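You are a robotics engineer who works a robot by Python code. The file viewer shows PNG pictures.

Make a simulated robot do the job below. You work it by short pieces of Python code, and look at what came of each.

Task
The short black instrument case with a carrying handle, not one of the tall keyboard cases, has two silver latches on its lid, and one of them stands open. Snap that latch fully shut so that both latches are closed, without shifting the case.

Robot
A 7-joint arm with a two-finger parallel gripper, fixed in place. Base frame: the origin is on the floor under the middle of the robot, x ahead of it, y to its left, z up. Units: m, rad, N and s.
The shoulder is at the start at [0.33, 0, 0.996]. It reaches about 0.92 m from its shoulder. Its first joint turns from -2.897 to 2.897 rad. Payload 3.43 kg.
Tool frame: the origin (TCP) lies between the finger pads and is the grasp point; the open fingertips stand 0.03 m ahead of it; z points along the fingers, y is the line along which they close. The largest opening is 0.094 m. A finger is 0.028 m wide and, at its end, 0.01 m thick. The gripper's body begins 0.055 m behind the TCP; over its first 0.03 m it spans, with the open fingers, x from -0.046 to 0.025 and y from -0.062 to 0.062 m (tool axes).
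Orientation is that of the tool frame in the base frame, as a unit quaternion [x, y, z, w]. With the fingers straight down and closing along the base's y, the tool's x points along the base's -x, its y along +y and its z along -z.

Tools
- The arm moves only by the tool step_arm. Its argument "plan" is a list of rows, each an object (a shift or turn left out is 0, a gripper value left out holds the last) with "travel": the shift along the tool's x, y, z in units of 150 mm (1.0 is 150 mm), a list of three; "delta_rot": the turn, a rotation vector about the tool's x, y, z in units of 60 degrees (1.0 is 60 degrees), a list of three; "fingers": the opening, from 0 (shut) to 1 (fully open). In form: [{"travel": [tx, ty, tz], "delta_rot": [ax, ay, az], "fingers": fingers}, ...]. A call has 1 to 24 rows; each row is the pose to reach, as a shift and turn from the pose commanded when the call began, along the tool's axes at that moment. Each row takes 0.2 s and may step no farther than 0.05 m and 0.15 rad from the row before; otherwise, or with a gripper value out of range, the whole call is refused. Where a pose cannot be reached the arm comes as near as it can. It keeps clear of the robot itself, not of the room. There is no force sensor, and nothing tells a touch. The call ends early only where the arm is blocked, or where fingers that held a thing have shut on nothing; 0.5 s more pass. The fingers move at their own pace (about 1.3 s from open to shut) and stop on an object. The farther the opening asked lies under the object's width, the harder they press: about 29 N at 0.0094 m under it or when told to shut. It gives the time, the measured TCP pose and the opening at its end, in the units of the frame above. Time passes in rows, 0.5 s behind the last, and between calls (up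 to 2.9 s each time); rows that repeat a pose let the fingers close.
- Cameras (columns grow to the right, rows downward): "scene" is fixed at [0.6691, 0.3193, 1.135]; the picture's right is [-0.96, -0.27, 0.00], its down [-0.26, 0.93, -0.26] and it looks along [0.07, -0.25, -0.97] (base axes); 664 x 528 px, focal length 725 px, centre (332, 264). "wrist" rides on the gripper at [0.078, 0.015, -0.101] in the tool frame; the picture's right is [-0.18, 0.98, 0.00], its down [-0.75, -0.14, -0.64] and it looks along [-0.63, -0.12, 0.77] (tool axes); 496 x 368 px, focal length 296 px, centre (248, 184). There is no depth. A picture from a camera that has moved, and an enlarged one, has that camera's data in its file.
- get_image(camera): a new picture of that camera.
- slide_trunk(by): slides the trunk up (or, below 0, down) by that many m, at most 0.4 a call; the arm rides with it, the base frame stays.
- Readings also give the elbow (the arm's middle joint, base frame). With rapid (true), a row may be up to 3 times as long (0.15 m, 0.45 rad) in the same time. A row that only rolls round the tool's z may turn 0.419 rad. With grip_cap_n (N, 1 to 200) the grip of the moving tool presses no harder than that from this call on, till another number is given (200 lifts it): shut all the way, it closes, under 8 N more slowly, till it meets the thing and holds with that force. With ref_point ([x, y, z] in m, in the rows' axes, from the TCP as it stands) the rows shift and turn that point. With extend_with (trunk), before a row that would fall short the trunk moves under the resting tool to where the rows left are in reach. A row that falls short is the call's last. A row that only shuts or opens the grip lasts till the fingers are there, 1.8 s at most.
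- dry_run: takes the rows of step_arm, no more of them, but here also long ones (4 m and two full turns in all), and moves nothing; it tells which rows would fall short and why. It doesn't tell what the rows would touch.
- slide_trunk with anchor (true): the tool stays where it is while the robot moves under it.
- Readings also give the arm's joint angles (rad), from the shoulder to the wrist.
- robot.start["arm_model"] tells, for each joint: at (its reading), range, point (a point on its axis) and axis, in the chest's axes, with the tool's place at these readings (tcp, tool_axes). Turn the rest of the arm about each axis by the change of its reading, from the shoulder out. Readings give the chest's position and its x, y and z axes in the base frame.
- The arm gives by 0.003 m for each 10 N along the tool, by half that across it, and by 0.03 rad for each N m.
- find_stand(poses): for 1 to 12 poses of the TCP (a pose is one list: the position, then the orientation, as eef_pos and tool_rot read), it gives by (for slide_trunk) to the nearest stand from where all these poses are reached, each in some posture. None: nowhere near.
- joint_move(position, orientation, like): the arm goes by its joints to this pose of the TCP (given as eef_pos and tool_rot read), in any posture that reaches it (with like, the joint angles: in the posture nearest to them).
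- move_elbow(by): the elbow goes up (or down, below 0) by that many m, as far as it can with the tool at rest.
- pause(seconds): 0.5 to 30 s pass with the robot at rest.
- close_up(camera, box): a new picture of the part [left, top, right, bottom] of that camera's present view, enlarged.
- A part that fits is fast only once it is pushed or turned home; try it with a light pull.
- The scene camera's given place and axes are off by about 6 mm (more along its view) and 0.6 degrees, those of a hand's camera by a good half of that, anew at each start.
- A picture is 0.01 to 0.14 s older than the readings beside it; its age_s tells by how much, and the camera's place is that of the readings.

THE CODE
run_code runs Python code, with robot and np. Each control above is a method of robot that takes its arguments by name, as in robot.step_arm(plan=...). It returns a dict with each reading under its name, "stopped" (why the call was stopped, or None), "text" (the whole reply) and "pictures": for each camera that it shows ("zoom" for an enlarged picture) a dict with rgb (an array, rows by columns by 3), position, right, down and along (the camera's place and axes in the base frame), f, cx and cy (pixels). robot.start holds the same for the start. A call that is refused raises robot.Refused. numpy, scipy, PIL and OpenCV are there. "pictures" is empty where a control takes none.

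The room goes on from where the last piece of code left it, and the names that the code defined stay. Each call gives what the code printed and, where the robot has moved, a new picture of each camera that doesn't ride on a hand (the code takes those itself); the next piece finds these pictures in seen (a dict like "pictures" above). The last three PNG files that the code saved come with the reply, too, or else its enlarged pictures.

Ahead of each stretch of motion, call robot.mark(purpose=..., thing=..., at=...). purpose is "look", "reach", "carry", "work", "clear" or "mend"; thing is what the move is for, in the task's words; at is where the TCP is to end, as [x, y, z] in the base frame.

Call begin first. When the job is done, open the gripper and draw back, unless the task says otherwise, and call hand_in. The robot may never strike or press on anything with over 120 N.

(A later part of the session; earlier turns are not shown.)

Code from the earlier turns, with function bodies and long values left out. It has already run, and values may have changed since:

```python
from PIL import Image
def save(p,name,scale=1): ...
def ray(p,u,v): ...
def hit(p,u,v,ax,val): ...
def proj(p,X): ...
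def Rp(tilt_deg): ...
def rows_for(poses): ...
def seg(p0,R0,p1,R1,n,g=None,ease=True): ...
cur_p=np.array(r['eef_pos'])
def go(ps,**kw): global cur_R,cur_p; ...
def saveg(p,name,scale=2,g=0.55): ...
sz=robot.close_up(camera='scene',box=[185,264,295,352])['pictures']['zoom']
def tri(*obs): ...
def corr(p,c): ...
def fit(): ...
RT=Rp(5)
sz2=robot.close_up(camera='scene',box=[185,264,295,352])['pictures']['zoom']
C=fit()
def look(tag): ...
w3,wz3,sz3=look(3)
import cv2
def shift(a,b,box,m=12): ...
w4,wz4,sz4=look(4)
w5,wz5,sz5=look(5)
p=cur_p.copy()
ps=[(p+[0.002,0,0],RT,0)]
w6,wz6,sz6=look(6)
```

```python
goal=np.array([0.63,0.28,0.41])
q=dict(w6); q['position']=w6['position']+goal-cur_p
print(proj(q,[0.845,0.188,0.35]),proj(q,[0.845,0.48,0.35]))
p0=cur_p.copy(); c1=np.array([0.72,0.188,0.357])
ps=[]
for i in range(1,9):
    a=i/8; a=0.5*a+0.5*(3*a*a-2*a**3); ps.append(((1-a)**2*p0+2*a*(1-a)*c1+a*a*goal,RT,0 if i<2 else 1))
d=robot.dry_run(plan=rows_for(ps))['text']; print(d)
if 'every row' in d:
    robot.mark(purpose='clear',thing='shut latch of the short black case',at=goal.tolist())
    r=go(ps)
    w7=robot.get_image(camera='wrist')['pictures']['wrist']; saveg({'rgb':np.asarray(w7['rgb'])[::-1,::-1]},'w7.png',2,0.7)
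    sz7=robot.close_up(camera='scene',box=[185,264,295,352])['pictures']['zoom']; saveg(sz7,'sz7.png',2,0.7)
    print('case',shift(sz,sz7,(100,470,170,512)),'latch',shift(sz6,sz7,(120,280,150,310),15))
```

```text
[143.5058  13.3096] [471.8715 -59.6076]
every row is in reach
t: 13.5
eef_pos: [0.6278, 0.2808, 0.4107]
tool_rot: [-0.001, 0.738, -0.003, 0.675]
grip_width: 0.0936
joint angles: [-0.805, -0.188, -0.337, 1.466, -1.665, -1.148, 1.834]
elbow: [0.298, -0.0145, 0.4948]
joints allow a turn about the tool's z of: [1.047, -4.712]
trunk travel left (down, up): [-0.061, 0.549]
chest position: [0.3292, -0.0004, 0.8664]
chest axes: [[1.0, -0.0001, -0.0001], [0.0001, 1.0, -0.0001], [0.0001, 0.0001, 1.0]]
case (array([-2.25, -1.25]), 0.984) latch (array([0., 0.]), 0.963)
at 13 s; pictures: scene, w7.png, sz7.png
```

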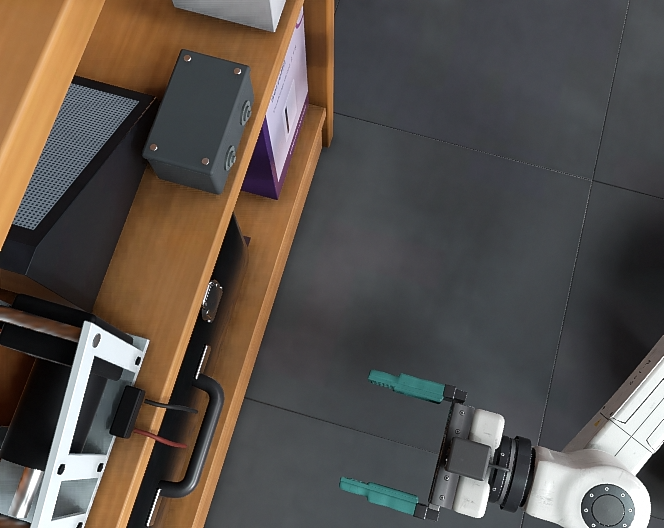

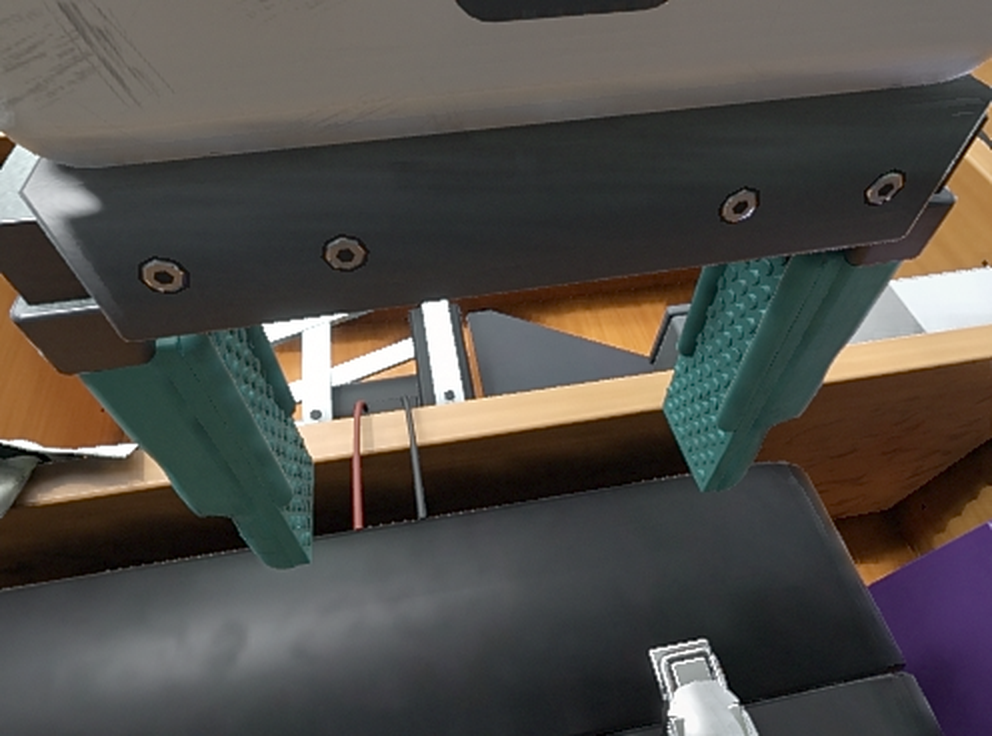

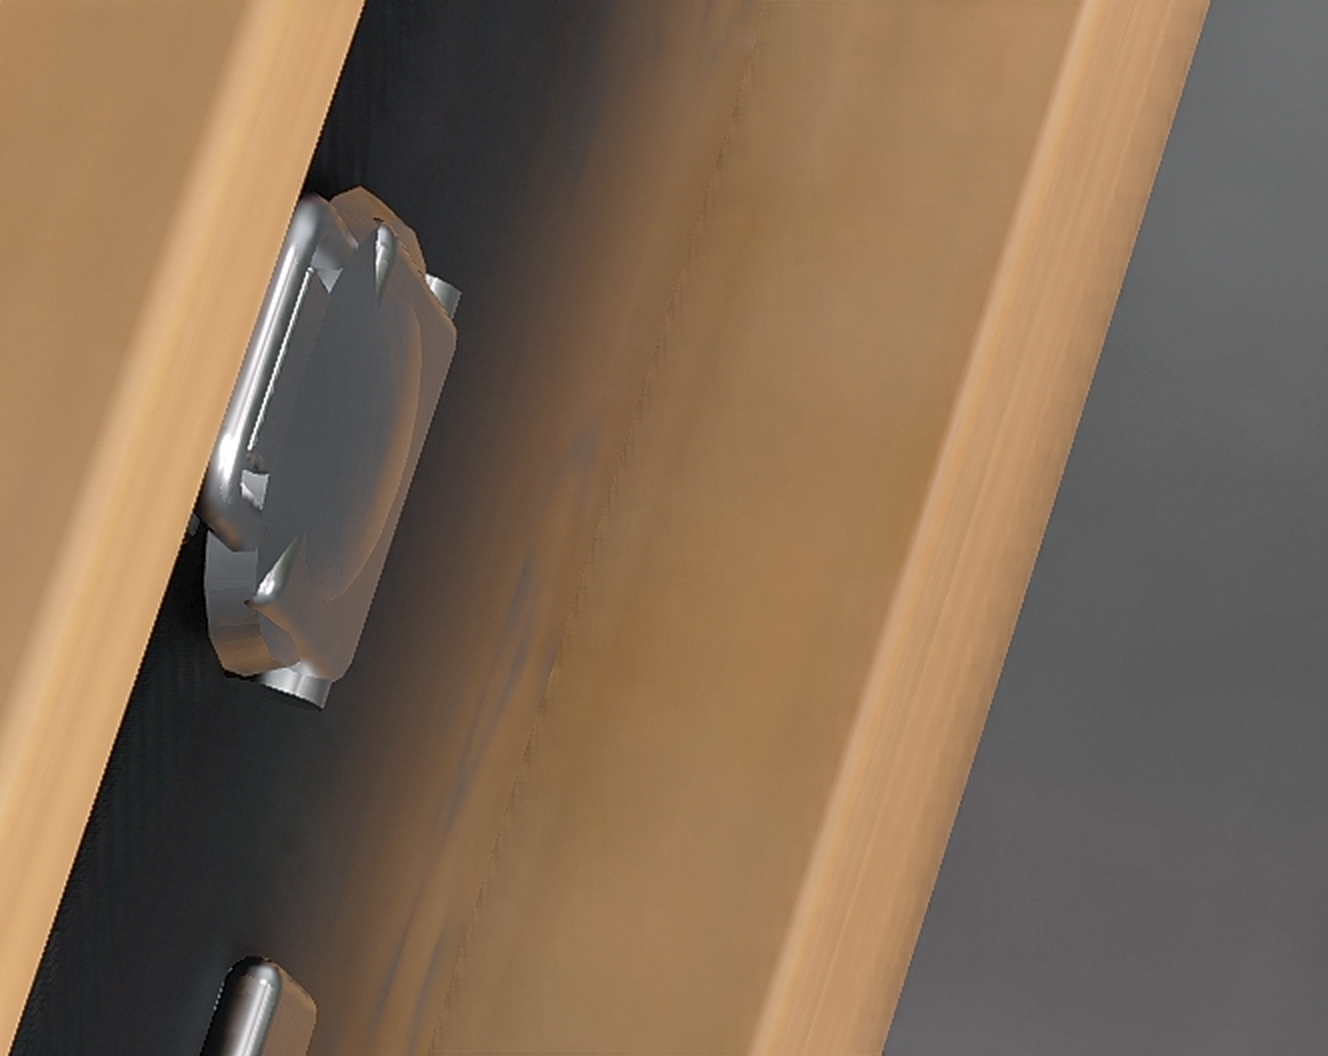

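```python
sc=corr(sz7,C['s'])
im=np.ascontiguousarray(np.array(Image.open('sz7.png')))
for uv in ((392,232),(272,606)):
    X=hit(sc,uv[0]/2,uv[1]/2,2,0.356); print(X)
    for ang,col in ((0,(0,255,0)),(4,(255,0,0))):
        Y=X+0.042*np.array([np.sin(np.radians(ang)),0,-np.cos(np.radians(ang))])
        cv2.line(im,uv,tuple(int(v) for v in proj(sc,Y)*2),col,1,cv2.LINE_AA)
Image.fromarray(im[160:740,150:520]).resize((740,1160),Image.LANCZOS).save('ang.png')
wz7=robot.close_up(camera='wrist',box=[100,0,186,64])['pictures']['zoom']; saveg(wz7,'wz7.png',2,1.0)
```

```text
[0.8425 0.1707 0.356 ]
[0.8422 0.2065 0.356 ]
at 13 s; pictures: ang.png, wz7.png
```

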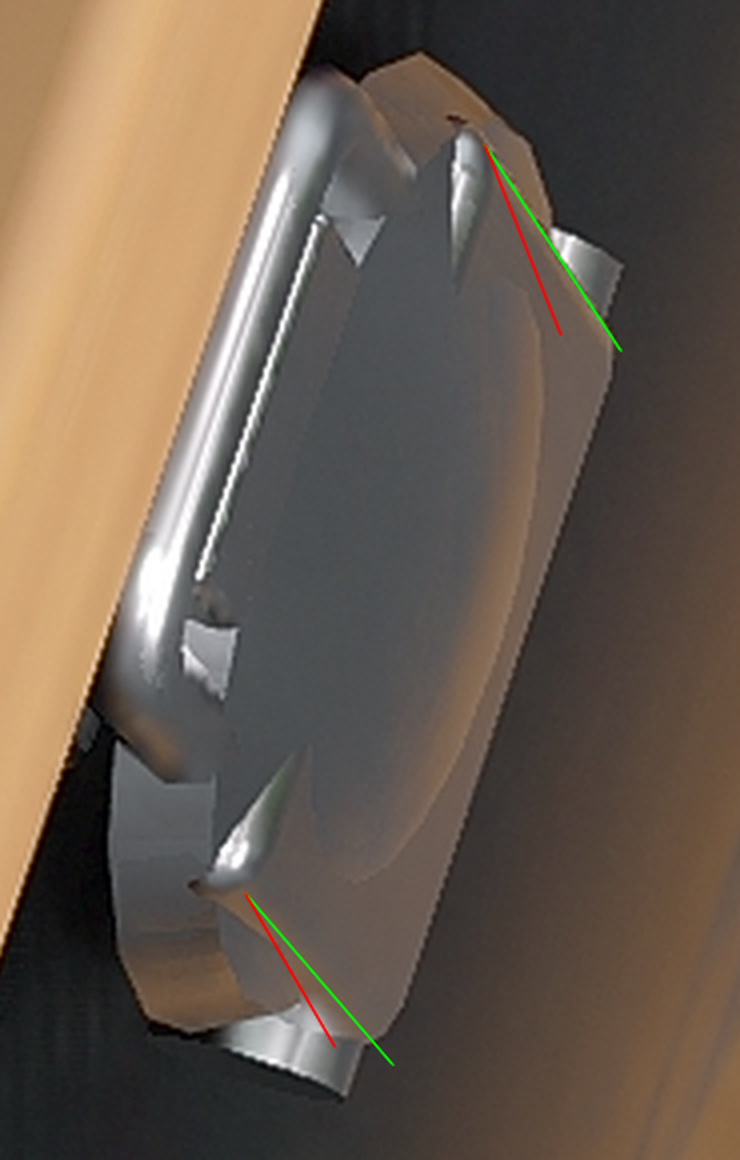

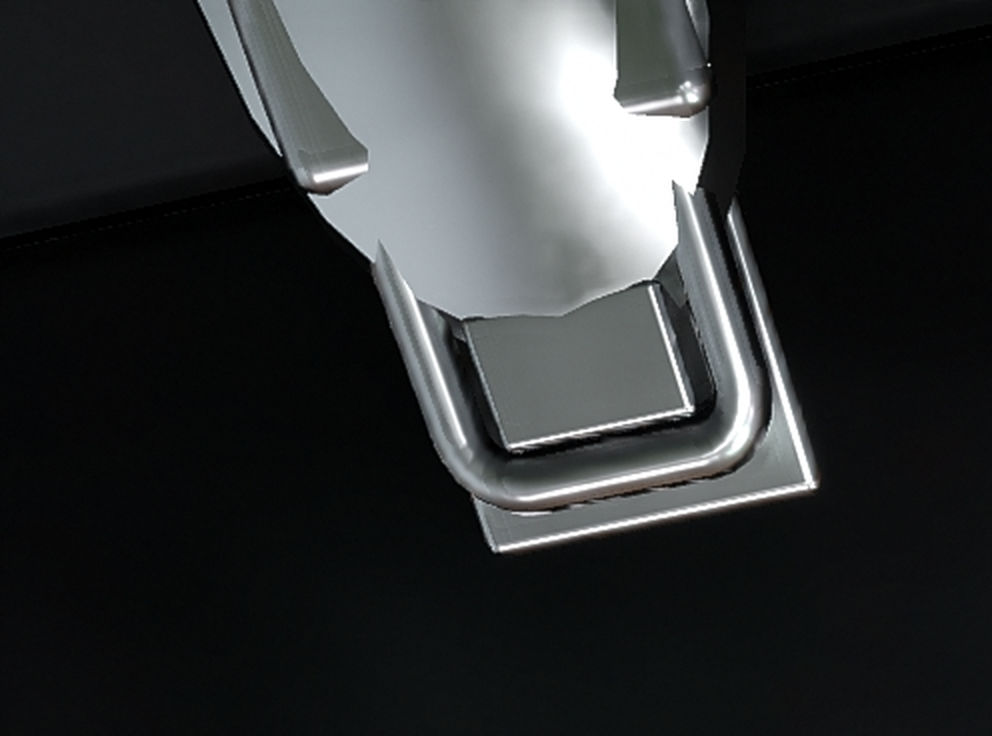

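Request:
hand_in()

```text
Handed in.
```

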